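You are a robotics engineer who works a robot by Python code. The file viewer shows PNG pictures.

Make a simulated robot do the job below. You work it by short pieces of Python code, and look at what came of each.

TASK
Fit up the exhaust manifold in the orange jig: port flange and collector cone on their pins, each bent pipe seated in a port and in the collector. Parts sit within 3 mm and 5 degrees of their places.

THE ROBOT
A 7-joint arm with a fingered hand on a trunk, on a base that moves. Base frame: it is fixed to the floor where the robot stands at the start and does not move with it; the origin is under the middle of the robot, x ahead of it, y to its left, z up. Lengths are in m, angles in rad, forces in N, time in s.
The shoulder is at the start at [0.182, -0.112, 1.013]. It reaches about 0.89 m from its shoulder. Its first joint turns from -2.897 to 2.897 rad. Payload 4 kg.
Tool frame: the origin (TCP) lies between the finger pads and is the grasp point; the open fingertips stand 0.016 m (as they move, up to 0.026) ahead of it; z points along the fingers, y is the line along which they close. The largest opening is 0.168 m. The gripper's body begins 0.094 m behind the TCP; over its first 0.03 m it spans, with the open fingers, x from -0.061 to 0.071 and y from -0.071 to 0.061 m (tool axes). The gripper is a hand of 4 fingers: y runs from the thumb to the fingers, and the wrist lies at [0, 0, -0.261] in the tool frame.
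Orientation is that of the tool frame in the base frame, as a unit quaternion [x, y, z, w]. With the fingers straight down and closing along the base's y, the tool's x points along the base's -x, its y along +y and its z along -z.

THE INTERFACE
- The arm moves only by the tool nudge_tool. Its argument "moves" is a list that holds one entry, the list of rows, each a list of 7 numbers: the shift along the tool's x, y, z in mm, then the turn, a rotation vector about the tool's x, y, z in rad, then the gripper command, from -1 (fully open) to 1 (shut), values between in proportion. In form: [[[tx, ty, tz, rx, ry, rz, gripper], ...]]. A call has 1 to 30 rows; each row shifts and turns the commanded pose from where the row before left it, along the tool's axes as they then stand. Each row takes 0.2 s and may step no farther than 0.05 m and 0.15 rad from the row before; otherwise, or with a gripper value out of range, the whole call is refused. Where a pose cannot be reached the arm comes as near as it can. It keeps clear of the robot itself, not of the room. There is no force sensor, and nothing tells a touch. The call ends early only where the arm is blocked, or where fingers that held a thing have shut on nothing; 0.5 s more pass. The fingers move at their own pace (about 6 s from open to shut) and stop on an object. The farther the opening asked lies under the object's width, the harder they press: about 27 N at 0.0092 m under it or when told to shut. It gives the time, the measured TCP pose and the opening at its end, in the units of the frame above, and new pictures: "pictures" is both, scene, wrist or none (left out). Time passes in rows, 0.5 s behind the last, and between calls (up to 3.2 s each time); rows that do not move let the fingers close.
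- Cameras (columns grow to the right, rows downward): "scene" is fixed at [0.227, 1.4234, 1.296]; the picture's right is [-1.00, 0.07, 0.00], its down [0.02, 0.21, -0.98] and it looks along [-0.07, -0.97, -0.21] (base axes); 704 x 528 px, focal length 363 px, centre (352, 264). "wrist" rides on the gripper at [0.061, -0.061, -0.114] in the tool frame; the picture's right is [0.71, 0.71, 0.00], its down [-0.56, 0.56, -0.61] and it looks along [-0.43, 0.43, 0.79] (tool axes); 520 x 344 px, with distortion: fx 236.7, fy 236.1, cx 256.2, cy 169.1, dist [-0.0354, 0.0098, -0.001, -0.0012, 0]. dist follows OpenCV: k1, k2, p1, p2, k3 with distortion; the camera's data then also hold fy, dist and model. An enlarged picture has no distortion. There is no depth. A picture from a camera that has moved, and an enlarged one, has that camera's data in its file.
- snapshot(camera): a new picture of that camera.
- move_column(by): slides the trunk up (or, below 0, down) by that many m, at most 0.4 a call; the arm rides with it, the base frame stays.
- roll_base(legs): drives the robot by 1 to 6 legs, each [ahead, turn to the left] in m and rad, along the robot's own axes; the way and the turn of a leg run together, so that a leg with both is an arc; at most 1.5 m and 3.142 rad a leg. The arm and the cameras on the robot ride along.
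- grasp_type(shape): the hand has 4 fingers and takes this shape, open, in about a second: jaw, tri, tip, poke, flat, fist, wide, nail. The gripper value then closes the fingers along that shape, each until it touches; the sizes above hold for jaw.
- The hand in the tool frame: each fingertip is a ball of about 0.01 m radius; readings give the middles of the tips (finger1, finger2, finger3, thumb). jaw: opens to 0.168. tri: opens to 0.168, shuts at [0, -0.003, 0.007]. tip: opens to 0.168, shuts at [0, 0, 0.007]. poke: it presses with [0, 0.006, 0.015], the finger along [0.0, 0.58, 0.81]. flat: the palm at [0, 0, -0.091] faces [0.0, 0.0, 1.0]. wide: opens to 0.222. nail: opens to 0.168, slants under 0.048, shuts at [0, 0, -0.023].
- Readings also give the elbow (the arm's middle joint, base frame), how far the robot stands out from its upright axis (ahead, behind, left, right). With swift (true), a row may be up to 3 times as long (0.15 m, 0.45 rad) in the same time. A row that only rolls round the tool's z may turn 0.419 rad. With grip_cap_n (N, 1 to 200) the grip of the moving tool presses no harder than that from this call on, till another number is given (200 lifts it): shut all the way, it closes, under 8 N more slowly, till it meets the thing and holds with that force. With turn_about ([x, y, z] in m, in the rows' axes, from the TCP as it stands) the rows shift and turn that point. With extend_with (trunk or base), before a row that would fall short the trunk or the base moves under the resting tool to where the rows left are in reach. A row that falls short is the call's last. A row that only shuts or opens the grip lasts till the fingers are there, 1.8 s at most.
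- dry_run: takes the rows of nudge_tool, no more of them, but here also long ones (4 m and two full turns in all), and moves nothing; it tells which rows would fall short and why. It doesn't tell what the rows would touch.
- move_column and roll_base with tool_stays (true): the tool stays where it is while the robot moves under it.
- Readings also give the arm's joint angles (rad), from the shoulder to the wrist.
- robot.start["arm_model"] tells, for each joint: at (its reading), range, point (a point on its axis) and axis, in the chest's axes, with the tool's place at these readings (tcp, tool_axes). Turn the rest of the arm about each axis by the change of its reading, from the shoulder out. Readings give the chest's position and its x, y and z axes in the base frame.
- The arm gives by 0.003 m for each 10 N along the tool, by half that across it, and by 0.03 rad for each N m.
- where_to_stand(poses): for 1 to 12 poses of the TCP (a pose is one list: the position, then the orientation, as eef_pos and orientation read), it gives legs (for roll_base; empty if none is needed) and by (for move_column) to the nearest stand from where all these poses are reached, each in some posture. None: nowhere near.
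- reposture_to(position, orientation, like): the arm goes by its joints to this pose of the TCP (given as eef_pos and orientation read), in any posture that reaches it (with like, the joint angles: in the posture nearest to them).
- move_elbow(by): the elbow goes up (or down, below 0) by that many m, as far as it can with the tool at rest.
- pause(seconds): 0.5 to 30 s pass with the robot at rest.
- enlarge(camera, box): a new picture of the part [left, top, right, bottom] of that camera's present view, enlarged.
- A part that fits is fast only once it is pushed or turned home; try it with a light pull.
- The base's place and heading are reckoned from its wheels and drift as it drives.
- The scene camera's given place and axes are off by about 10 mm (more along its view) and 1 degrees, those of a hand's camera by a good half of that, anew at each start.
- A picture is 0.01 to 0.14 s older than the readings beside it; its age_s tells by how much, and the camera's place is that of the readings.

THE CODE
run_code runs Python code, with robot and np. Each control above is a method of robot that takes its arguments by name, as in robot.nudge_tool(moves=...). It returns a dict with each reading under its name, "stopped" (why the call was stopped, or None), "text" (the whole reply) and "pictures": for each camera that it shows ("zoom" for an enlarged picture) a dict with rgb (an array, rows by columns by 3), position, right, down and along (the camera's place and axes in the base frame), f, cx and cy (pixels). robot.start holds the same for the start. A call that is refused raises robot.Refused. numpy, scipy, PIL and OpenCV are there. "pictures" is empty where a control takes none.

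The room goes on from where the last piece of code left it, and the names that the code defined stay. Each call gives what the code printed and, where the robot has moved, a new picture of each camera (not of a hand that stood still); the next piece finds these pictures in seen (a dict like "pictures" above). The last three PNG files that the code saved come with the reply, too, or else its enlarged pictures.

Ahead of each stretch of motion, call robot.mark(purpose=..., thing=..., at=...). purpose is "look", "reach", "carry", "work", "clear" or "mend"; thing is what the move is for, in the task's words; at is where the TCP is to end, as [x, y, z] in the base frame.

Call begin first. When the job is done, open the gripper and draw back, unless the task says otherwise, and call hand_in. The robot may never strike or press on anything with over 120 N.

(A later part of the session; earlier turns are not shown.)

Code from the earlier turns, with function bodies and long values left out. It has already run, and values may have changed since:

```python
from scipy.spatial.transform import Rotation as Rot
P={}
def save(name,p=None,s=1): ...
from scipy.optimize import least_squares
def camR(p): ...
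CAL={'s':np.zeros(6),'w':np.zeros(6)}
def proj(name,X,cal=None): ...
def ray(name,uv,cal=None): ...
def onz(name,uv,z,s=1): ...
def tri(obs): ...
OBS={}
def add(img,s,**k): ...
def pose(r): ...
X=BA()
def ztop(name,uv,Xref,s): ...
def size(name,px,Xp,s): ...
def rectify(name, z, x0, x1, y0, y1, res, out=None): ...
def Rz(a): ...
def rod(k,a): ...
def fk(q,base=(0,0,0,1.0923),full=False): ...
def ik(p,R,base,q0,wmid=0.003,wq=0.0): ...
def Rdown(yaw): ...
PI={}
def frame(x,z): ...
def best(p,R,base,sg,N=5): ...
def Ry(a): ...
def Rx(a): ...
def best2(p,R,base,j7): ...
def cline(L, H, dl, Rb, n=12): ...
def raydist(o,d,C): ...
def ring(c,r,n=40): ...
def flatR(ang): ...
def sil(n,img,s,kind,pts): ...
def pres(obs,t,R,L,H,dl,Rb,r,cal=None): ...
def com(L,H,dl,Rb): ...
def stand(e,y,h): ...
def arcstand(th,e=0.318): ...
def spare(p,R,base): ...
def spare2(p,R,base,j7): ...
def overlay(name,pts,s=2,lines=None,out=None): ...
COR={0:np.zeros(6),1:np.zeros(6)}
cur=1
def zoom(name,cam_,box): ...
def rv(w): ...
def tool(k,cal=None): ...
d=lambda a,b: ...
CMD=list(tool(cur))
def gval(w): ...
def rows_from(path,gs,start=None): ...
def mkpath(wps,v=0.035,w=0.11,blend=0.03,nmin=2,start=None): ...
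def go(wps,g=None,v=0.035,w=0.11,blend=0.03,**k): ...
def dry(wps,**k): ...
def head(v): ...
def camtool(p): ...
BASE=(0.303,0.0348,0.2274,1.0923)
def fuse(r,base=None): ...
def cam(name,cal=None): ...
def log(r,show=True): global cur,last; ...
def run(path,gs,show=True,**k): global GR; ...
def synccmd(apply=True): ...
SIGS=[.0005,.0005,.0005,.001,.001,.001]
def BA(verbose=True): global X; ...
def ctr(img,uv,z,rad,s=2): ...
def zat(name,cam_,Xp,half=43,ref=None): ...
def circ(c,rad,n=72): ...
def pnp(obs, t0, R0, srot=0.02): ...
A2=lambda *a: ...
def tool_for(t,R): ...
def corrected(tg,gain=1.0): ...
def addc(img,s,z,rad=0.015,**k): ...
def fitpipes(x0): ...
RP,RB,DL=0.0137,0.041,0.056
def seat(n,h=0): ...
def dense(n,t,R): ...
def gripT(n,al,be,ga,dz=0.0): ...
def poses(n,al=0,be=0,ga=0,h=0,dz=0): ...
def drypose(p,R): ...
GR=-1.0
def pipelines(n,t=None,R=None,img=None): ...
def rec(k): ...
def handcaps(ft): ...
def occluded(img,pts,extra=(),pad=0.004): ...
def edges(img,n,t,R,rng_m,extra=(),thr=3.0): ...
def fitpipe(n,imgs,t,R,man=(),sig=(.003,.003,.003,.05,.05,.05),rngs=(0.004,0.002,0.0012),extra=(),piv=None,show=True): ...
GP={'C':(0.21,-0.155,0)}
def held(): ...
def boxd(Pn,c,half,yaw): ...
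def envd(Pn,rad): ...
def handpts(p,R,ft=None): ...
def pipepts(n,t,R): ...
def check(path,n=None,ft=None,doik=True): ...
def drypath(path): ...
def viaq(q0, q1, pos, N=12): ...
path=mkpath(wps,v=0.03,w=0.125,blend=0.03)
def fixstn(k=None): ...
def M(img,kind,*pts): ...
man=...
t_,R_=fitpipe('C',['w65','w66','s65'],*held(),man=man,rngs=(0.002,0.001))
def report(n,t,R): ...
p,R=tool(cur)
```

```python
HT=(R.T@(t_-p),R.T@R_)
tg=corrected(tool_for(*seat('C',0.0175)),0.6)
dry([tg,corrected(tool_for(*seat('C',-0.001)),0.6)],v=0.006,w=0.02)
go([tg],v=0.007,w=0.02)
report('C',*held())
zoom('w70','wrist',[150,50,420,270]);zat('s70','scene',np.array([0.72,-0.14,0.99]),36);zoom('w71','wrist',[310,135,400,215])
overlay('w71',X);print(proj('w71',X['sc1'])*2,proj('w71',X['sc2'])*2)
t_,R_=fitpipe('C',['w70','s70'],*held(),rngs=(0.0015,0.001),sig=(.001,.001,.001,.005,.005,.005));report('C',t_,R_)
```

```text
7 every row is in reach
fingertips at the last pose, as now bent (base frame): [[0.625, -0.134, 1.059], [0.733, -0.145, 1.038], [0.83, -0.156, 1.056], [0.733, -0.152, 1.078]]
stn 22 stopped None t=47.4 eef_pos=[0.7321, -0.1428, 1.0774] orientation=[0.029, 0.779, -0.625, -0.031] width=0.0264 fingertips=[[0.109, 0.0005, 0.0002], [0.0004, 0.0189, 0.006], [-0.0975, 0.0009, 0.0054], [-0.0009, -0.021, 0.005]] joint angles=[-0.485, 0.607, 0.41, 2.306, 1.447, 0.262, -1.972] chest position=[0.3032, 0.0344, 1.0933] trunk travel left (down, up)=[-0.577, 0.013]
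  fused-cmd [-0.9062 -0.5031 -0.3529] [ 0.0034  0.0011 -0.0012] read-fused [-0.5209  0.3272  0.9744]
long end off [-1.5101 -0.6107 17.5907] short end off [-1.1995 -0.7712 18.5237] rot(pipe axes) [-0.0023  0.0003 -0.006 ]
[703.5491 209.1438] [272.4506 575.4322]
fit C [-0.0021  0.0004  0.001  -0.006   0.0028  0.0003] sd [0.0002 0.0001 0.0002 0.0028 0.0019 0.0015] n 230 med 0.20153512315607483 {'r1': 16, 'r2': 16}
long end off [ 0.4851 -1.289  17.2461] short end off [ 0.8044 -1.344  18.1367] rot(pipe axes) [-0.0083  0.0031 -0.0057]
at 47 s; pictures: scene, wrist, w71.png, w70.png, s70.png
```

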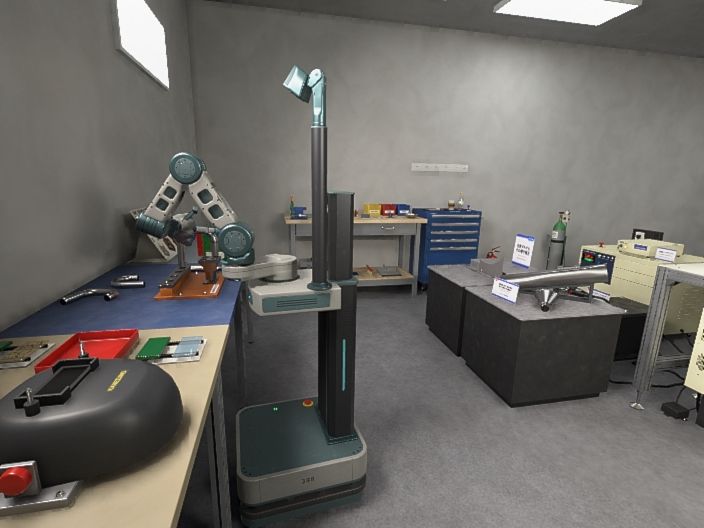

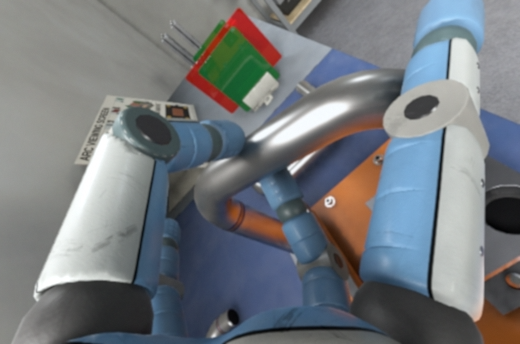

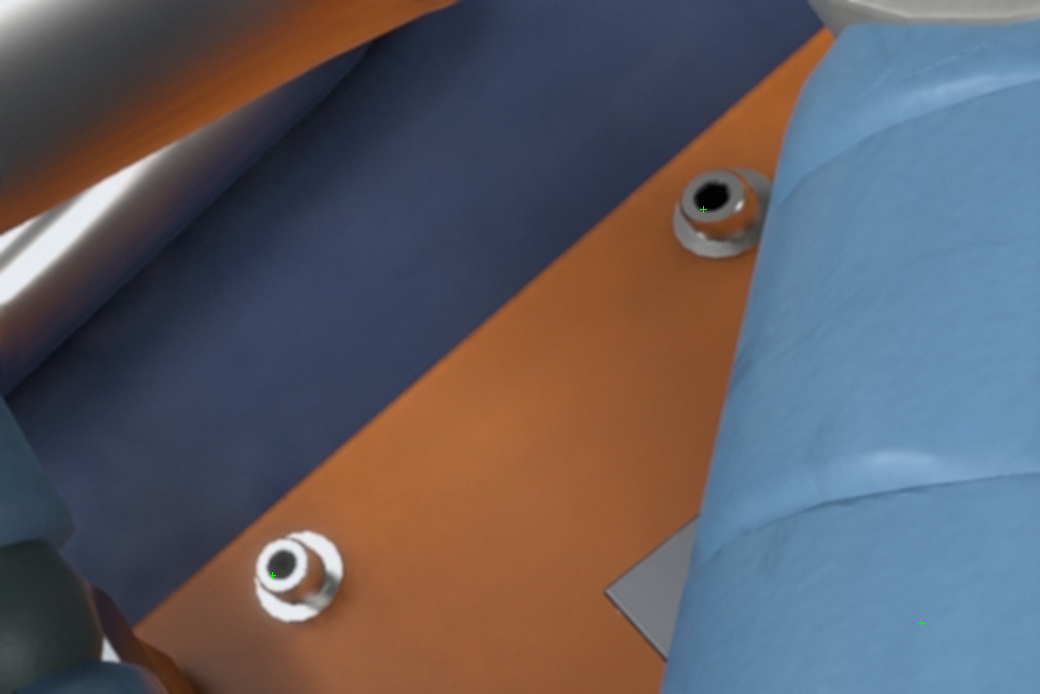

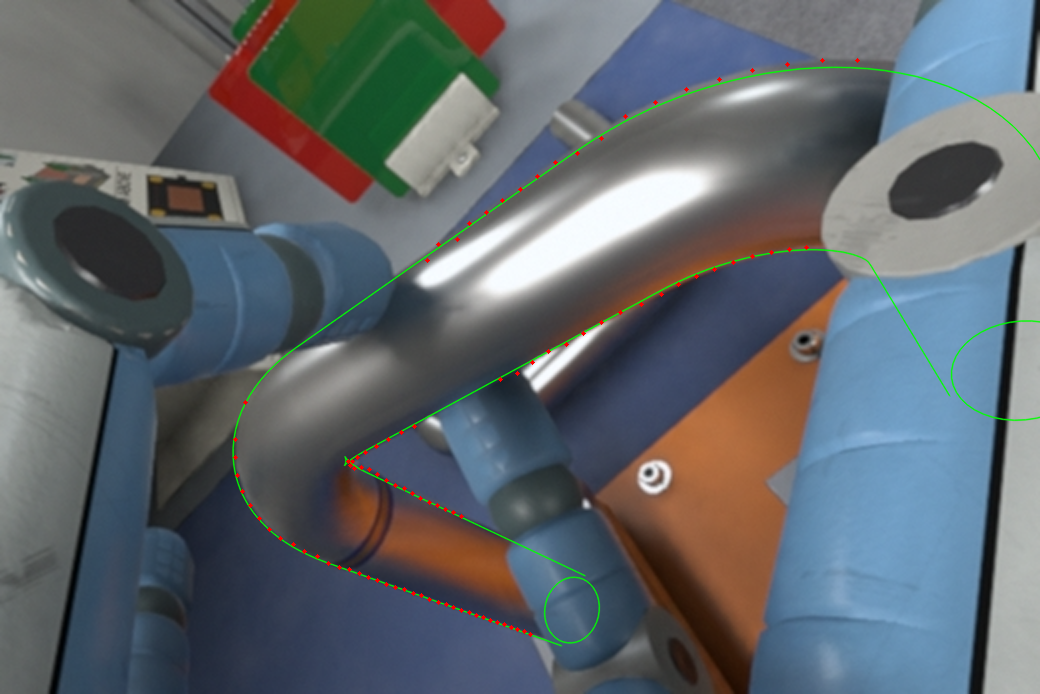

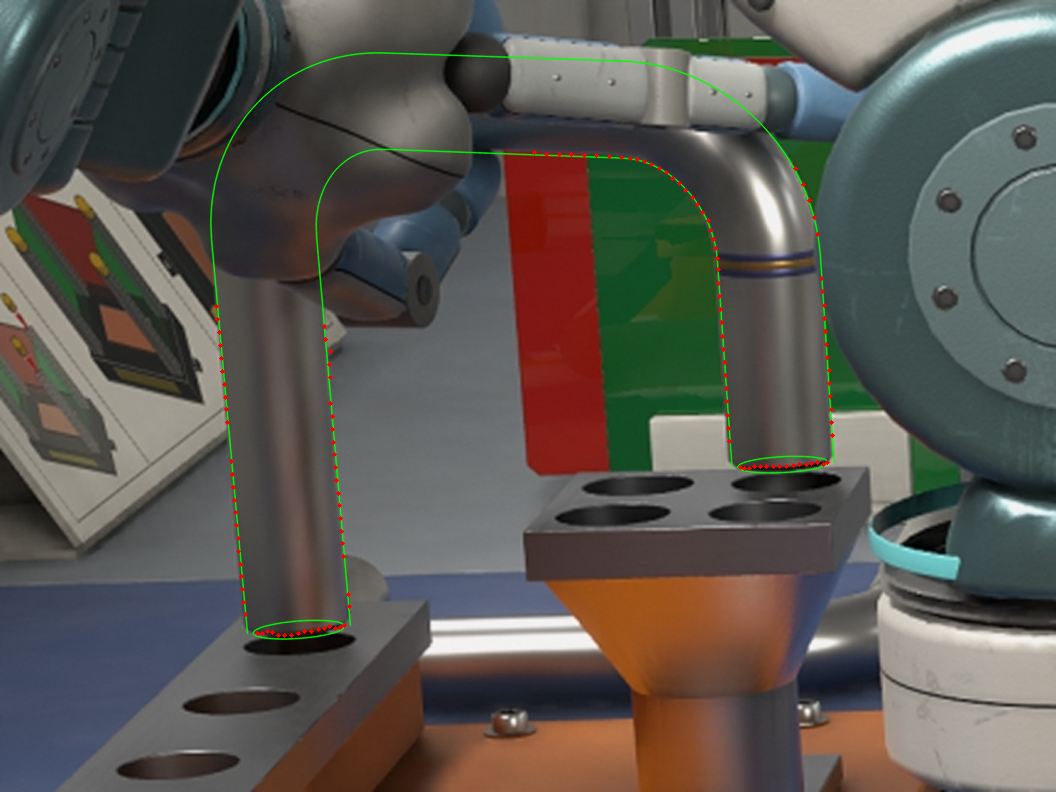

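```python
add('w71',2,sc1=(711.5,197),sc2=(282,564));fixstn()
report('C',*held())
t_,R_=fitpipe('C',['w70','s70'],*held(),rngs=(0.0015,0.001),sig=(.001,.001,.001,.005,.005,.005),show=False);report('C',t_,R_)
```

```text
stn fix [ 0.0014  0.0005 -0.0001  0.0004 -0.0012  0.0004] [-0.1596  0.837  -1.1469  1.0324]
long end off [ 0.1161  0.001  17.5734] short end off [ 0.344  -0.2471 18.3408] rot(pipe axes) [-0.003  -0.0001 -0.0049]
fit C [-0.0002 -0.0003 -0.0001 -0.0067  0.0052 -0.0015] sd [0.0002 0.0001 0.0002 0.0025 0.002  0.0014] n 232 med 0.1925066237170531 {'r1': 16, 'r2': 16}
long end off [ 0.309   0.7643 17.7552] short end off [ 0.7183  0.9117 18.7587] rot(pipe axes) [-0.0097  0.005  -0.0064]
at 47 s; pictures: none, as the robot has not moved
```

```python
p,R=tool(cur);HT=(R.T@(t_-p),R.T@R_)
tg=corrected(tool_for(*seat('C',-0.0008)),0.7);tg=(tg[0]+[0,0.0003,0],tg[1]);print((tg[0]-CMD[0])*1000)
go([tg],v=0.004,w=0.02)
report('C',*held())
zoom('w72','wrist',[150,50,420,270]);zat('s72','scene',np.array([0.72,-0.14,0.99]),36)
t_,R_=fitpipe('C',['w72','s72'],*held(),rngs=(0.003,0.001),sig=(.002,.002,.002,.02,.02,.02));report('C',t_,R_)
```

```text
[ -0.9122   0.9461 -19.1885]
stn 23 stopped None t=49.0 eef_pos=[0.7317, -0.1401, 1.0579] orientation=[0.031, 0.775, -0.63, -0.028] width=0.0264 fingertips=[[0.109, 0.0005, 0.0002], [0.0004, 0.0189, 0.006], [-0.0975, 0.0009, 0.0054], [-0.0009, -0.021, 0.005]] joint angles=[-0.494, 0.613, 0.48, 2.32, 1.435, 0.248, -1.88] chest position=[0.3032, 0.0344, 1.0933] trunk travel left (down, up)=[-0.577, 0.013]
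  fused-cmd [-0.4604  0.2217  0.3556] [ 0.002  -0.0019 -0.0051] read-fused [-0.4545  1.3562 -0.0456]
long end off [-0.6351  0.1052 -0.0028] short end off [-0.5767  0.8327 -0.3106] rot(pipe axes) [0.0003 0.0045 0.002 ]
fit C [-0.0019  0.0001  0.0005 -0.0013 -0.0009 -0.006 ] sd [0.0002 0.0002 0.0002 0.0028 0.002  0.002 ] n 228 med 0.2493567156270915 {'r1': 10, 'r2': 16}
long end off [ 0.2572 -0.3213 -0.4762] short end off [0.5944 0.1256 0.1473] rot(pipe axes) [-0.001   0.0037 -0.004 ]
at 49 s; pictures: scene, wrist, w72.png, s72.png
```

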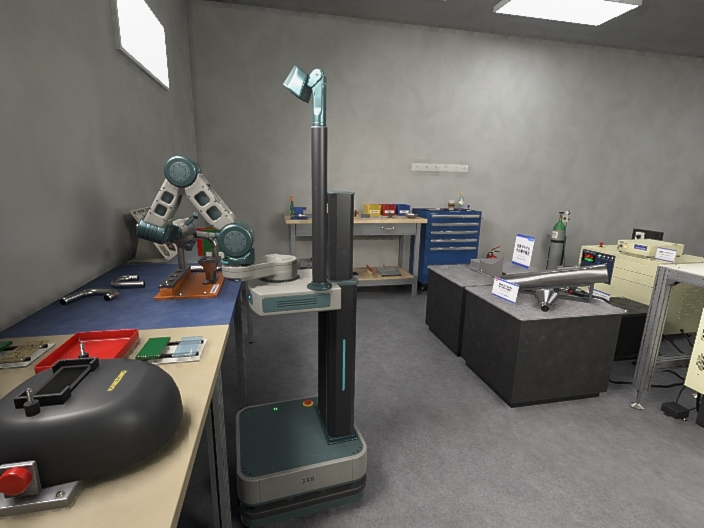

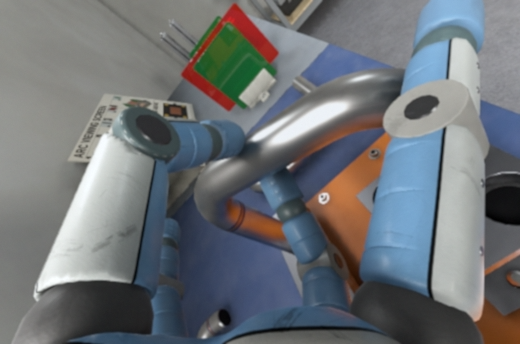

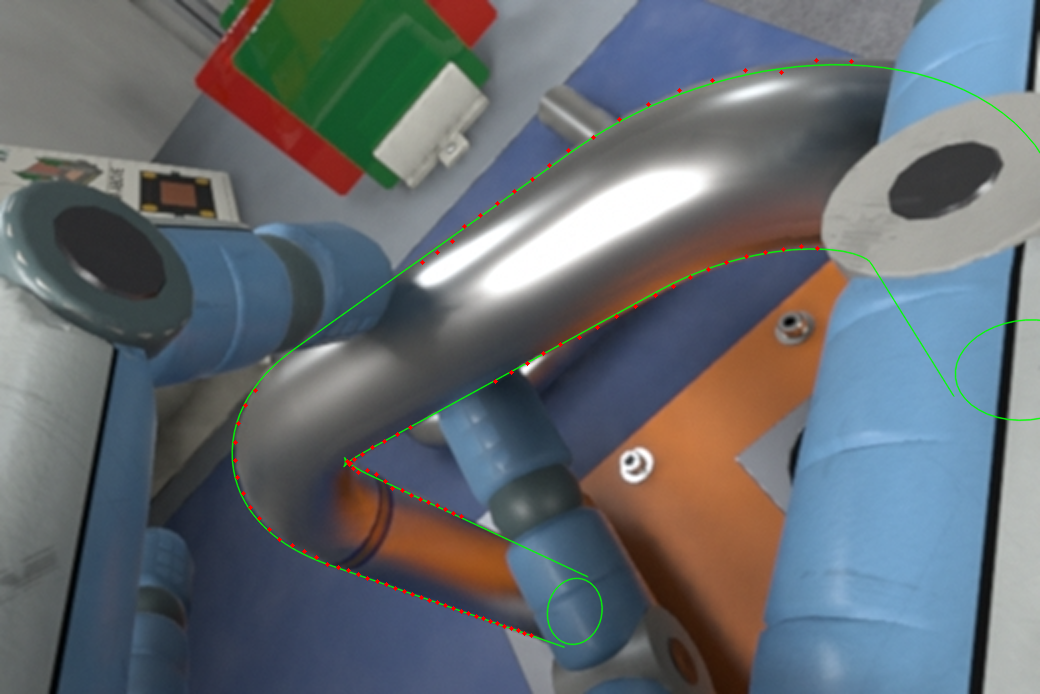

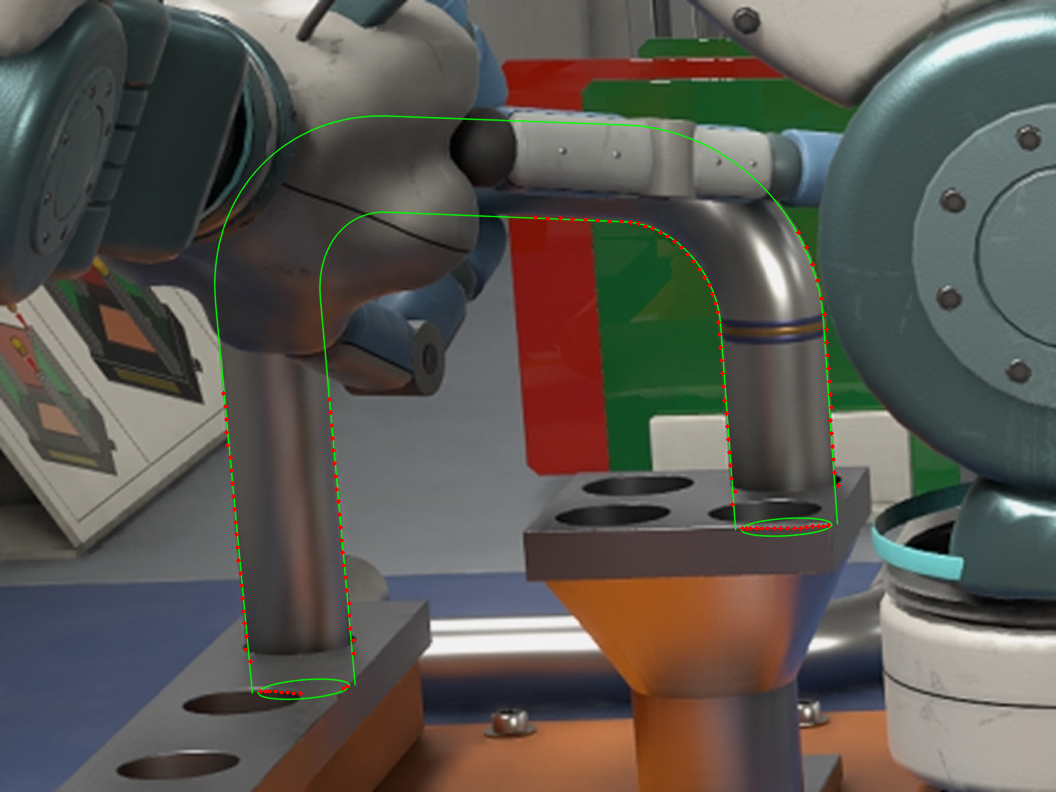

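```python
robot.mark(purpose='clear',thing='bent pipe (right outer)',at=[float(v) for v in CMD[0]-CMD[1][:,2]*0.04])
run([tuple(CMD)],[gval(0.048)])
placed=['C']
zoom('w73','wrist',[150,50,420,270]);zat('s73','scene',np.array([0.72,-0.14,0.99]),36)
t_,R_=fitpipe('C',['w73','s73'],t_,R_,rngs=(0.003,0.001),sig=(.002,.002,.002,.02,.02,.02));report('C',t_,R_)
FTO=[[0.124,0,-0.013],[0,0.031,0.007],[-0.124,0,-0.013],[0,-0.031,0.006]];FTC=[[0.095,0,0.006],[0,0.02,0.006],[-0.095,0,0.006],[0,-0.02,0.005]]
ontable=['A','D']
for al,be,ga in ((0.1,0,0.7),(0.1,0,0.8),(0.14,0,0.8),(0.1,-0.05,0.8),(0.14,-0.05,0.8),(0.14,0.05,0.8)):
    pp,Rp,pq,Rq=poses('B',al,be,ga)
    s=ik(pq,Rq,BASE,np.array([-1.3,1.5,.7,2,1.3,0,-2.6]),wmid=0.005);k=ik(pp,Rp,BASE,np.array([0,.5,.8,1.2,0,1,2]))
    k2=ik(pp+[0,0,.04],Rp,BASE,k[0])
    print(al,be,ga,s[0].round(2),round(s[1],4),round(s[2],2),'pick',k[0].round(2),round(k[1],4),k2[0].round(2),round(k2[1],4),[envd(*handpts(a,b,f)) for a,b in((pp,Rp),(pq,Rq)) for f in(FTO,FTC)])
```

```text
stn 24 stopped None t=50.4 eef_pos=[0.7318, -0.14, 1.0578] orientation=[0.031, 0.776, -0.63, -0.028] width=0.0475 fingertips=[[0.1218, -0.0002, -0.011], [0.0004, 0.0337, 0.0071], [-0.1232, 0.0003, -0.0122], [0.0007, -0.0329, 0.0058]] joint angles=[-0.494, 0.611, 0.48, 2.318, 1.435, 0.25, -1.881] chest position=[0.3032, 0.0344, 1.0933] trunk travel left (down, up)=[-0.577, 0.013]
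  fused-cmd [0.0428 0.739  0.3077] [ 0.003  -0.0024 -0.0048] read-fused [-0.8576  0.939  -0.0977]
fit C [ 0.0009  0.0006 -0.0007 -0.0044  0.0015 -0.0056] sd [0.0002 0.0002 0.0002 0.0026 0.0019 0.0022] n 263 med 0.1769892445592433 {'r1': 12, 'r2': 16}
long end off [-1.1974  1.327  -1.4322] short end off [-0.5524  1.6885  0.0598] rot(pipe axes) [-0.0055  0.0052 -0.0096]
0.1 0 0.7 [-1.17  1.34  0.83  2.04  1.42 -0.17 -2.56] 0.0001 0.05 pick [0.14 0.27 1.04 0.86 0.14 1.34 1.99] 0.0 [0.19 0.2  0.99 0.8  0.23 1.44 1.93] 0.0 [(0.0023, 'table'), (-0.0014, 'table'), (0.0119, 'cone'), (0.0005, 'setC')]
0.1 0 0.8 [-1.13  1.29  0.84  2.07  1.42 -0.17 -2.63] 0.0001 0.04 pick [0.15 0.26 1.01 0.91 0.12 1.32 1.91] 0.0 [0.2  0.19 0.96 0.86 0.19 1.42 1.87] 0.0 [(0.0025, 'table'), (-0.0021, 'table'), (0.0103, 'cone'), (0.0061, 'setC')]
0.14 0 0.8 [-1.1   1.26  0.78  2.1   1.38 -0.16 -2.66] 0.0001 0.08 pick [0.23 0.14 1.07 0.8  0.22 1.4  1.86] 0.0 [ 0.41 -0.12  1.04  0.72  0.42  1.51  1.74] 0.0015 [(0.0017, 'table'), (-0.0048, 'table'), (0.0101, 'cone'), (0.0041, 'setC')]
0.1 -0.05 0.8 [-1.2   1.38  0.83  2.07  1.4  -0.23 -2.65] 0.0001 0.06 pick [ 0.19  0.25  1.02  0.88 -0.06  1.35  2.05] 0.0 [ 0.23  0.21  0.97  0.83 -0.11  1.45  2.1 ] 0.0001 [(0.0037, 'table'), (-0.0054, 'table'), (0.0083, 'cone'), (0.0041, 'setC')]
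0.14 -0.05 0.8 [-1.17  1.35  0.77  2.11  1.36 -0.22 -2.67] 0.0001 0.1 pick [ 0.24  0.18  1.08  0.77 -0.02  1.44  2.03] 0.0 [ 0.21  0.22  1.05  0.68 -0.04  1.55  2.04] 0.0001 [(0.0028, 'table'), (-0.0081, 'table'), (0.008, 'cone'), (0.0022, 'setC')]
0.14 0.05 0.8 [-1.02  1.16  0.78  2.1   1.4  -0.09 -2.64] 0.0001 0.06 pick [0.25 0.06 1.06 0.81 0.41 1.37 1.73] 0.0 [ 0.36 -0.11  1.02  0.77  0.59  1.46  1.6 ] 0.0054 [(0.0006, 'table'), (-0.0015, 'table'), (0.0123, 'cone'), (0.0062, 'setC')]
at 50 s; pictures: scene, wrist, w73.png, s73.png
```

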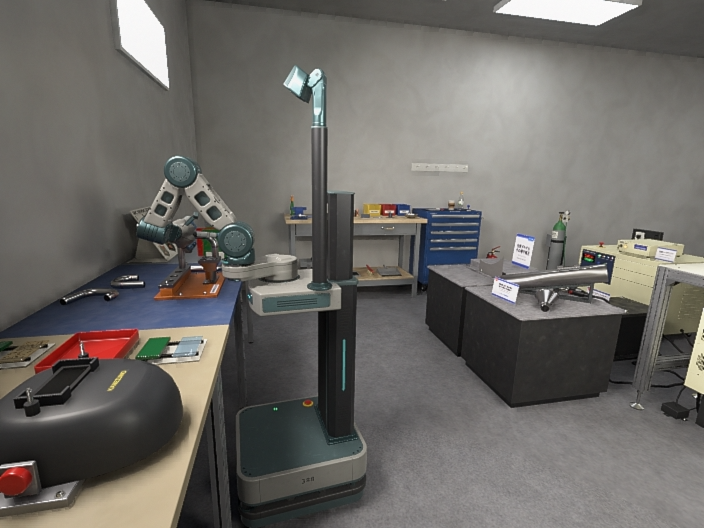

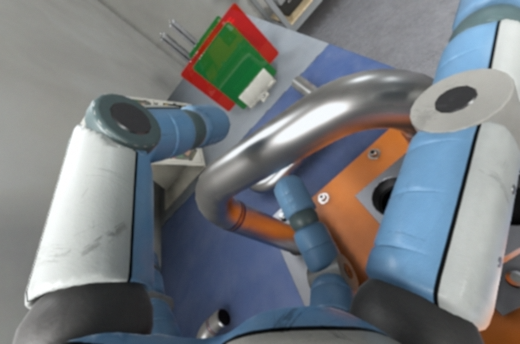

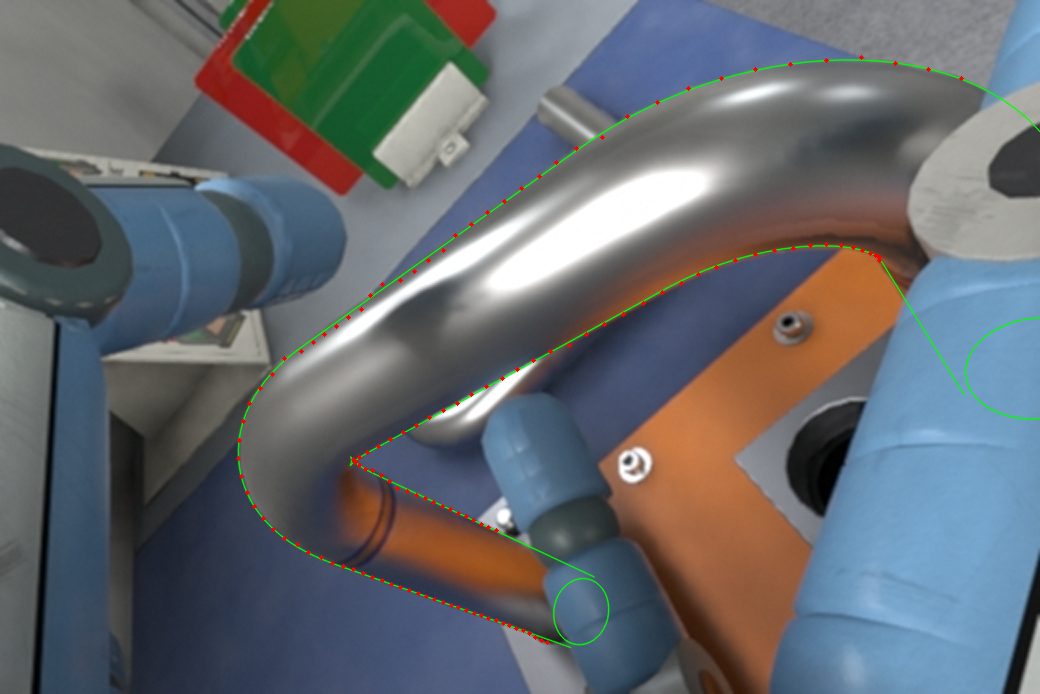

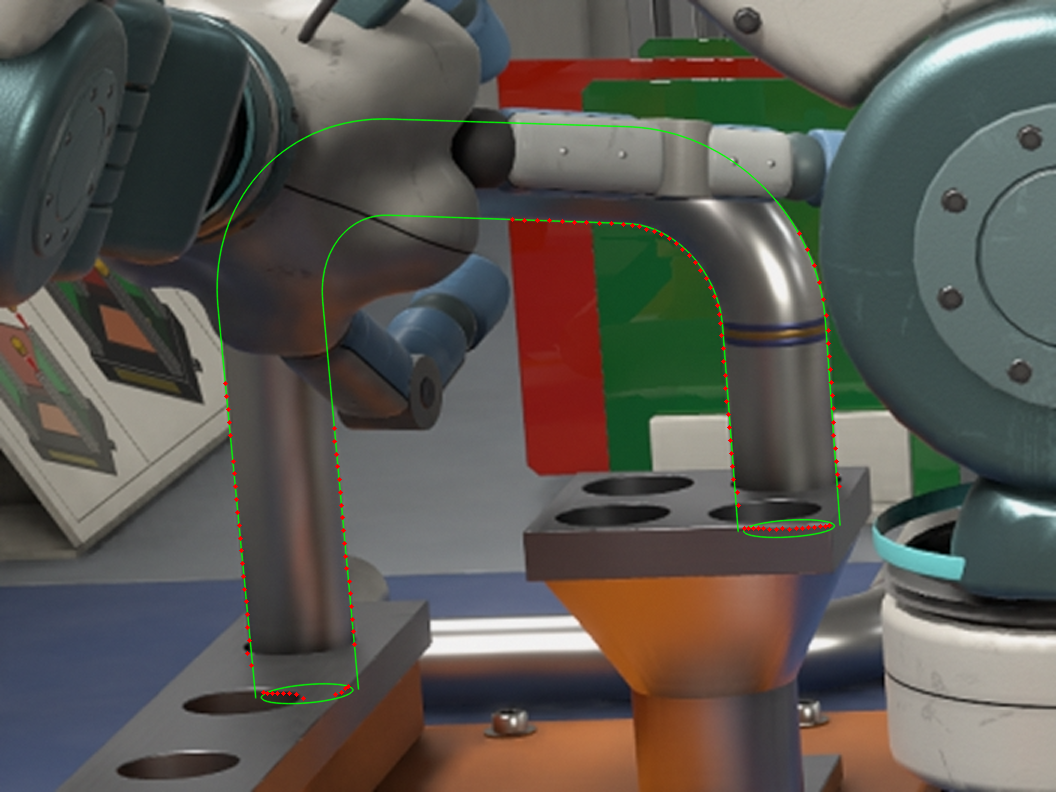

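```python
GP['B']=(0.125,-0.03,0.87);ontable=['A','B','D']
pp,Rp,pq,Rq=poses('B',*GP['B'])
ontable=['A','D'];print([envd(*handpts(a,b,f)) for a,b in((pp,Rp),(pq,Rq)) for f in(FTO,FTC)],ik(pq,Rq,BASE,np.array([-1.3,1.5,.7,2,1.3,0,-2.6]),wmid=0.005));ontable=['A','B','D']
def viaq(q0,q1,pos,N=16,e7=None):
    fr=[a for a,b in pos];PP=np.array([b for a,b in pos]);out=[]
    for s in np.linspace(0,1,N+1)[1:-1]:
        q=q0+(q1-q0)*s
        if e7: q[6]=q0[6]+(q1[6]-q0[6])*np.interp(s,*e7)
        out.append((np.array([np.interp(s,fr,PP[:,i]) for i in range(3)]),Rot.from_matrix(fk(q,BASE)[1]).as_matrix()))
    return out
back=(CMD[0]-CMD[1][:,2]*0.04,Rz(0.06)@CMD[1]@Rx(-0.08))
hov=(pp+[-0.003,0,0.042],Rp)
q0=ik(*back,BASE,np.array(last['joint angles']),wq=0.003)[0];q1=ik(*hov,BASE,np.array([0,.5,.8,1.2,0,1,2]))[0];print(q0,q1)
wps=[back]+viaq(q0,q1,[(0,back[0]),(0.2,np.array([0.80,-0.045,1.085])),(0.5,np.array([0.90,-0.01,1.05])),(0.8,np.array([0.965,-0.03,0.975])),(1,hov[0])],e7=([0,.15,1],[0,.05,1]))+[hov]
path=mkpath(wps,v=0.03,w=0.19,blend=0.02);check(path)
def drypath(path,**k): print(len(path),robot.dry_run(moves=[rows_from(path,[GR]*len(path))],**k)['text'])
drypath(path)
```

```text
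[(0.0029, 'table'), (-0.0062, 'table'), (0.0079, 'cone'), (0.0073, 'setC')] (array([-1.1213,  1.2881,  0.8012,  2.1093,  1.3914, -0.1985, -2.7046]), np.float64(0.0001159690510179341), np.float64(0.07470162667664426))
[-0.6908  0.7692  0.3924  2.2622  1.3901  0.2777 -2.0146] [0.2217 0.1792 0.9659 0.8383 0.0861 1.4652 1.8795]
0 [ 0.734 -0.129  1.06 ] [-0.64  0.78  0.47  2.25  1.41  0.22 -1.96] 0.0 hand (0.0123, 'setC') pipe 
1 [ 0.739 -0.105  1.066] [-0.76  0.88  0.43  2.19  1.38  0.25 -2.06] 0.0 hand (0.0267, 'setC') pipe 
2 [ 0.756 -0.084  1.072] [-0.77  0.87  0.4   2.02  1.38  0.4  -2.12] 0.0 hand (0.0437, 'setC') pipe 
3 [ 0.776 -0.066  1.078] [-0.73  0.82  0.4   1.85  1.39  0.53 -2.15] 0.0 hand (0.0605, 'setC') pipe 
4 [ 0.792 -0.053  1.082] [-0.7   0.77  0.42  1.71  1.43  0.63 -2.1 ] 0.0 hand (0.0743, 'setC') pipe 
5 [ 0.805 -0.044  1.082] [-0.65  0.72  0.45  1.61  1.45  0.71 -2.01] 0.0 hand (0.0824, 'setC') pipe 
6 [ 0.818 -0.039  1.079] [-0.6   0.67  0.46  1.54  1.46  0.77 -1.88] 0.0 hand (0.0881, 'setC') pipe 
7 [ 0.831 -0.034  1.074] [-0.5   0.56  0.46  1.5   1.47  0.84 -1.73] 0.001 hand (0.0925, 'pins') pipe 
8 [ 0.844 -0.03   1.07 ] [-0.41  0.46  0.47  1.46  1.47  0.9  -1.58] 0.002 hand (0.0853, 'pins') pipe 
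9 [ 0.857 -0.025  1.065] [-0.33  0.37  0.48  1.42  1.47  0.96 -1.42] 0.002 hand (0.0898, 'flange') pipe 
10 [ 0.871 -0.02   1.06 ] [-0.24  0.28  0.5   1.37  1.47  1.03 -1.26] 0.004 hand (0.1057, 'flange') pipe 
11 [ 0.885 -0.015  1.055] [-0.16  0.19  0.53  1.31  1.47  1.09 -1.1 ] 0.005 hand (0.1082, 'setC') pipe 
12 [ 0.898 -0.012  1.05 ] [-0.08  0.11  0.56  1.24  1.47  1.14 -0.94] 0.006 hand (0.0968, 'setC') pipe 
13 [ 0.909 -0.013  1.04 ] [-0.    0.05  0.6   1.18  1.47  1.2  -0.78] 0.004 hand (0.0818, 'setC') pipe 
14 [ 0.918 -0.016  1.029] [ 0.06  0.    0.64  1.12  1.45  1.25 -0.61] 0.001 hand (0.0693, 'setC') pipe 
15 [ 0.928 -0.019  1.018] [ 0.05  0.07  0.62  1.18  1.21  1.28 -0.26] 0.0 hand (0.0643, 'setC') pipe 
16 [ 0.938 -0.022  1.006] [0.01 0.18 0.63 1.18 1.02 1.31 0.03] 0.0 hand (0.0685, 'setC') pipe 
17 [ 0.949 -0.025  0.994] [-0.05  0.3   0.68  1.13  0.89  1.34  0.27] 0.0 hand (0.0802, 'setC') pipe 
18 [ 0.959 -0.028  0.982] [-0.09  0.41  0.75  1.04  0.8   1.38  0.47] 0.0 hand (0.0666, 'wall') pipe 
19 [ 0.97  -0.032  0.969] [-0.11  0.46  0.84  0.92  0.75  1.43  0.65] 0.0 hand (0.0561, 'wall') pipe 
20 [ 0.981 -0.035  0.955] [-0.08  0.46  0.92  0.81  0.73  1.48  0.84] 0.0 hand (0.0494, 'wall') pipe 
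21 [ 0.993 -0.039  0.941] [-0.01  0.38  1.    0.72  0.7   1.52  1.05] 0.0 hand (0.0443, 'B') pipe 
22 [ 1.003 -0.042  0.929] [0.08 0.28 1.06 0.65 0.65 1.55 1.27] 0.0 hand (0.0317, 'wall') pipe 
23 [ 1.008 -0.044  0.922] [0.13 0.23 1.09 0.61 0.6  1.56 1.41] 0.0 hand (0.0253, 'wall') pipe 
24 would fall short: row 8, 9, 10, 11, 12, 13, 14, 15, 16, 17, 18, 19, 20, 21, 22, 23, 24 (row 8: joint 5 at its end (1 is at the shoulder); short by 0.008 m and 0.087 rad; another posture of the arm reaches the last pose; with extend_with the robot looks for a place from which the rows are in reach)
fingertips at the last pose, as now bent (base frame): [[1.112, -0.11, 0.92], [0.989, -0.073, 0.918], [0.907, 0.022, 0.948], [1.025, -0.017, 0.915]]
at 50 s; pictures: scene, wrist
```

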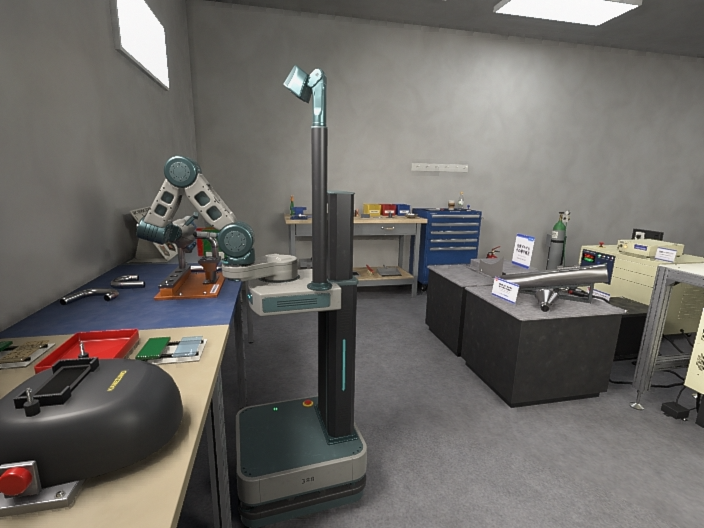

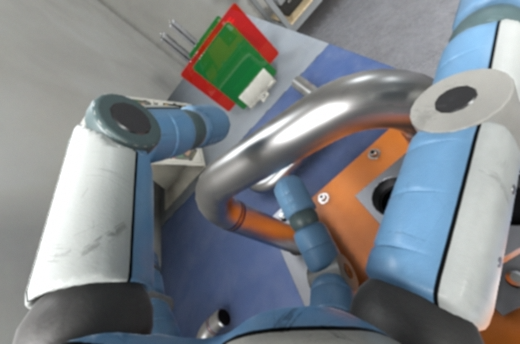

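```python
from scipy.interpolate import PchipInterpolator
def posik(p,q):
    s=least_squares(lambda x:np.r_[fk(np.r_[x,q[4:]],BASE)[0]-p,(x-q[:4])*[.003,.003,.0003,.0003]],q[:4]);return np.r_[s.x,q[4:]]
def fkp(q): p,R=fk(q,BASE);return p,Rot.from_matrix(R).as_matrix()
def viaw(q0,q1,pos,N=20,prof={}):
    sp=PchipInterpolator([a for a,b in pos],np.array([b for a,b in pos]));out=[]
    for s in np.linspace(0,1,N+1)[1:-1]:
        q=q0+(q1-q0)*s
        for j,e in prof.items(): q[j]=q0[j]+(q1[j]-q0[j])*np.interp(s,*e)
        out.append(fkp(posik(sp(s),q)))
    return out
qp=ik(pp,Rp,BASE,np.array([0,.5,.8,1.2,0,1,2]))[0];print(qp)
q1=qp.copy();q1[5]-=0.05;q1=posik(pp+[-0.003,0,0.04],q1);hov=fkp(q1);print(q1,Rot.from_matrix(Rp.T@hov[1]).as_rotvec())
wps=[back]+viaw(q0,q1,[(0,back[0]),(0.2,np.array([0.80,-0.045,1.08])),(0.5,np.array([0.90,-0.01,1.04])),(0.8,np.array([0.97,-0.03,0.97])),(1,hov[0])],prof={6:([0,.15,.95,1],[0,.05,.99,1])})+[hov]
path=mkpath(wps,v=0.03,w=0.145,blend=0.02);check(path);drypath(path[:30])
```

```text
[0.21   0.1985 1.0311 0.8654 0.0509 1.3729 1.9077]
[0.2098 0.1986 0.869  1.0146 0.0509 1.3229 1.9077] [ 0.0214  0.0592 -0.    ]
0 [ 0.734 -0.128  1.06 ] [-0.64  0.78  0.47  2.25  1.41  0.23 -1.96] 0.0 hand (0.0125, 'setC') pipe 
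1 [ 0.738 -0.105  1.066] [-0.77  0.89  0.42  2.2   1.38  0.25 -2.05] 0.0 hand (0.0262, 'setC') pipe 
2 [ 0.747 -0.09   1.07 ] [-0.85  0.97  0.37  2.12  1.32  0.28 -2.04] 0.0 hand (0.038, 'setC') pipe 
3 [ 0.759 -0.077  1.074] [-0.91  1.03  0.32  2.06  1.26  0.31 -2.01] 0.0 hand (0.0467, 'setC') pipe 
4 [ 0.773 -0.065  1.077] [-0.94  1.07  0.28  2.01  1.19  0.35 -1.97] 0.0 hand (0.0584, 'setC') pipe 
5 [ 0.785 -0.055  1.079] [-0.95  1.1   0.24  1.97  1.12  0.39 -1.9 ] 0.0 hand (0.0622, 'cone') pipe 
6 [ 0.794 -0.049  1.08 ] [-0.96  1.12  0.23  1.93  1.09  0.43 -1.79] 0.0 hand (0.0614, 'cone') pipe 
7 [ 0.802 -0.044  1.08 ] [-0.96  1.13  0.23  1.9   1.04  0.45 -1.67] 0.0 hand (0.0671, 'cone') pipe 
8 [ 0.811 -0.039  1.079] [-0.95  1.14  0.22  1.87  1.01  0.49 -1.56] 0.0 hand (0.0802, 'setC') pipe 
9 [ 0.82  -0.035  1.077] [-0.94  1.14  0.23  1.84  0.97  0.52 -1.43] 0.0 hand (0.0787, 'flange') pipe 
10 [ 0.83  -0.03   1.074] [-0.93  1.14  0.23  1.8   0.93  0.56 -1.3 ] 0.0 hand (0.0743, 'pins') pipe 
11 [ 0.841 -0.026  1.071] [-0.91  1.13  0.24  1.77  0.89  0.59 -1.17] 0.0 hand (0.0729, 'flange') pipe 
12 [ 0.851 -0.021  1.066] [-0.89  1.12  0.26  1.73  0.85  0.63 -1.03] 0.0 hand (0.0776, 'flange') pipe 
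13 [ 0.862 -0.018  1.061] [-0.86  1.11  0.28  1.69  0.82  0.67 -0.89] 0.0 hand (0.0907, 'flange') pipe 
14 [ 0.873 -0.015  1.056] [-0.83  1.1   0.3   1.65  0.78  0.71 -0.75] 0.0 hand (0.1086, 'setC') pipe 
15 [ 0.883 -0.012  1.05 ] [-0.8   1.08  0.33  1.61  0.75  0.75 -0.61] 0.0 hand (0.096, 'setC') pipe 
16 [ 0.892 -0.011  1.045] [-0.77  1.07  0.35  1.57  0.71  0.8  -0.47] 0.0 hand (0.0837, 'setC') pipe 
17 [ 0.901 -0.01   1.039] [-0.74  1.06  0.38  1.53  0.68  0.84 -0.33] 0.0 hand (0.0728, 'setC') pipe 
18 [ 0.91  -0.011  1.033] [-0.71  1.04  0.41  1.48  0.65  0.88 -0.19] 0.0 hand (0.0643, 'setC') pipe 
19 [ 0.918 -0.012  1.026] [-0.68  1.03  0.45  1.44  0.62  0.92 -0.04] 0.0 hand (0.0595, 'setC') pipe 
20 [ 0.926 -0.014  1.019] [-0.64  1.01  0.48  1.39  0.58  0.97  0.1 ] 0.0 hand (0.0593, 'setC') pipe 
21 [ 0.934 -0.016  1.011] [-0.61  0.99  0.52  1.34  0.55  1.01  0.24] 0.0 hand (0.0639, 'setC') pipe 
22 [ 0.942 -0.019  1.003] [-0.57  0.97  0.57  1.29  0.52  1.06  0.39] 0.0 hand (0.0722, 'setC') pipe 
23 [ 0.949 -0.022  0.994] [-0.53  0.95  0.61  1.24  0.49  1.1   0.54] 0.0 hand (0.0802, 'wall') pipe 
24 [ 0.957 -0.025  0.986] [-0.49  0.93  0.66  1.18  0.46  1.15  0.68] 0.0 hand (0.0701, 'wall') pipe 
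25 [ 0.964 -0.028  0.977] [-0.45  0.9   0.7   1.12  0.43  1.19  0.84] 0.0 hand (0.0623, 'wall') pipe 
26 [ 0.971 -0.03   0.968] [-0.4   0.87  0.75  1.06  0.39  1.24  1.  ] 0.0 hand (0.0568, 'wall') pipe 
27 [ 0.979 -0.033  0.959] [-0.36  0.83  0.8   1.    0.36  1.28  1.16] 0.0 hand (0.0536, 'wall') pipe 
28 [ 0.986 -0.035  0.95 ] [-0.31  0.79  0.86  0.93  0.32  1.33  1.33] 0.0 hand (0.0526, 'B') pipe 
29 [ 0.993 -0.038  0.941] [-0.26  0.74  0.91  0.87  0.28  1.37  1.5 ] 0.0 hand (0.0439, 'B') pipe 
30 [ 1.001 -0.041  0.93 ] [-0.2   0.69  0.97  0.8   0.22  1.41  1.67] 0.0 hand (0.0343, 'B') pipe 
31 [ 1.008 -0.044  0.92 ] [-0.11  0.61  1.01  0.76  0.13  1.44  1.74] 0.0 hand (0.0273, 'B') pipe 
30 every row is in reach
fingertips at the last pose, as now bent (base frame): [[1.103, -0.093, 0.952], [0.978, -0.07, 0.936], [0.884, 0.016, 0.953], [1.008, -0.01, 0.933]]
at 50 s; pictures: scene, wrist
```

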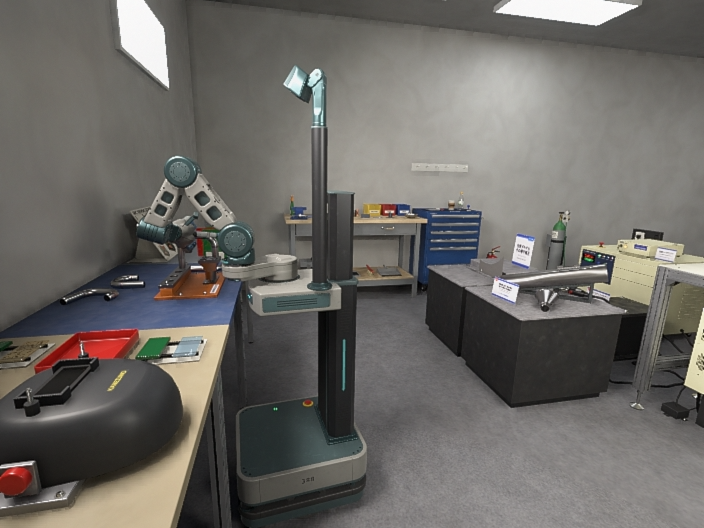

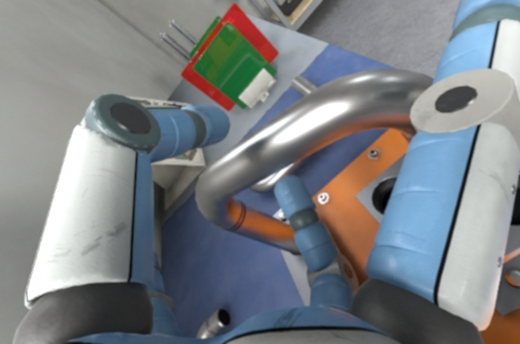

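```python
robot.mark(purpose='reach',thing='bent pipe (right inner)',at=[float(v) for v in pp])
run(path[:30],[GR]*30)
zoom('w80','wrist',[110,0,450,260]);zat('s80','scene',pp+[-0.03,0,0.02],40)
tB,RB_=fitpipe('B',['w80','s80'],PI['B']['t'],PI['B']['R'],sig=(.003,.003,.0002,.001,.001,.03),extra=[dense('A',PI['A']['t'],PI['A']['R'])]);print(tB,PI['B']['t'])
zat('s81','scene',np.array([0.72,-0.14,0.99]),36);overlay('s81',{},s=1.5,lines=pipelines('C',*seat('C'),'s81')+[circ(X[k],.015) for k in ('hA','hB','hD','pA','pB')])
```

```text
stn 25 stopped None t=57.1 eef_pos=[0.9947, -0.0395, 0.9404] orientation=[0.973, -0.23, -0.005, 0.028] width=0.0478 fingertips=[[0.1244, 0.0007, -0.0121], [0.0004, 0.0337, 0.0071], [-0.1233, 0.0006, -0.0129], [0.0007, -0.0329, 0.0058]] joint angles=[-0.202, 0.681, 0.862, 0.953, 0.239, 1.328, 1.553] chest position=[0.3033, 0.0343, 1.0929] trunk travel left (down, up)=[-0.577, 0.013]
  fused-cmd [ 0.3091 -1.5768  0.4911] [-0.0029 -0.005  -0.0042] read-fused [ 1.083   0.1868 -0.9753]
fit B [ 0.0023  0.0004  0.002   0.0005  0.0218 -0.0049] sd [0.0002 0.0001 0.0001 0.0014 0.0022 0.002 ] n 364 med 0.5021885274263984 {'r1': 32, 'r2': 32}
[ 1.0232 -0.0346  0.8708] [ 1.0235 -0.0322  0.8737]
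at 57 s; pictures: scene, wrist, w80.png, s80.png, s81.png
```

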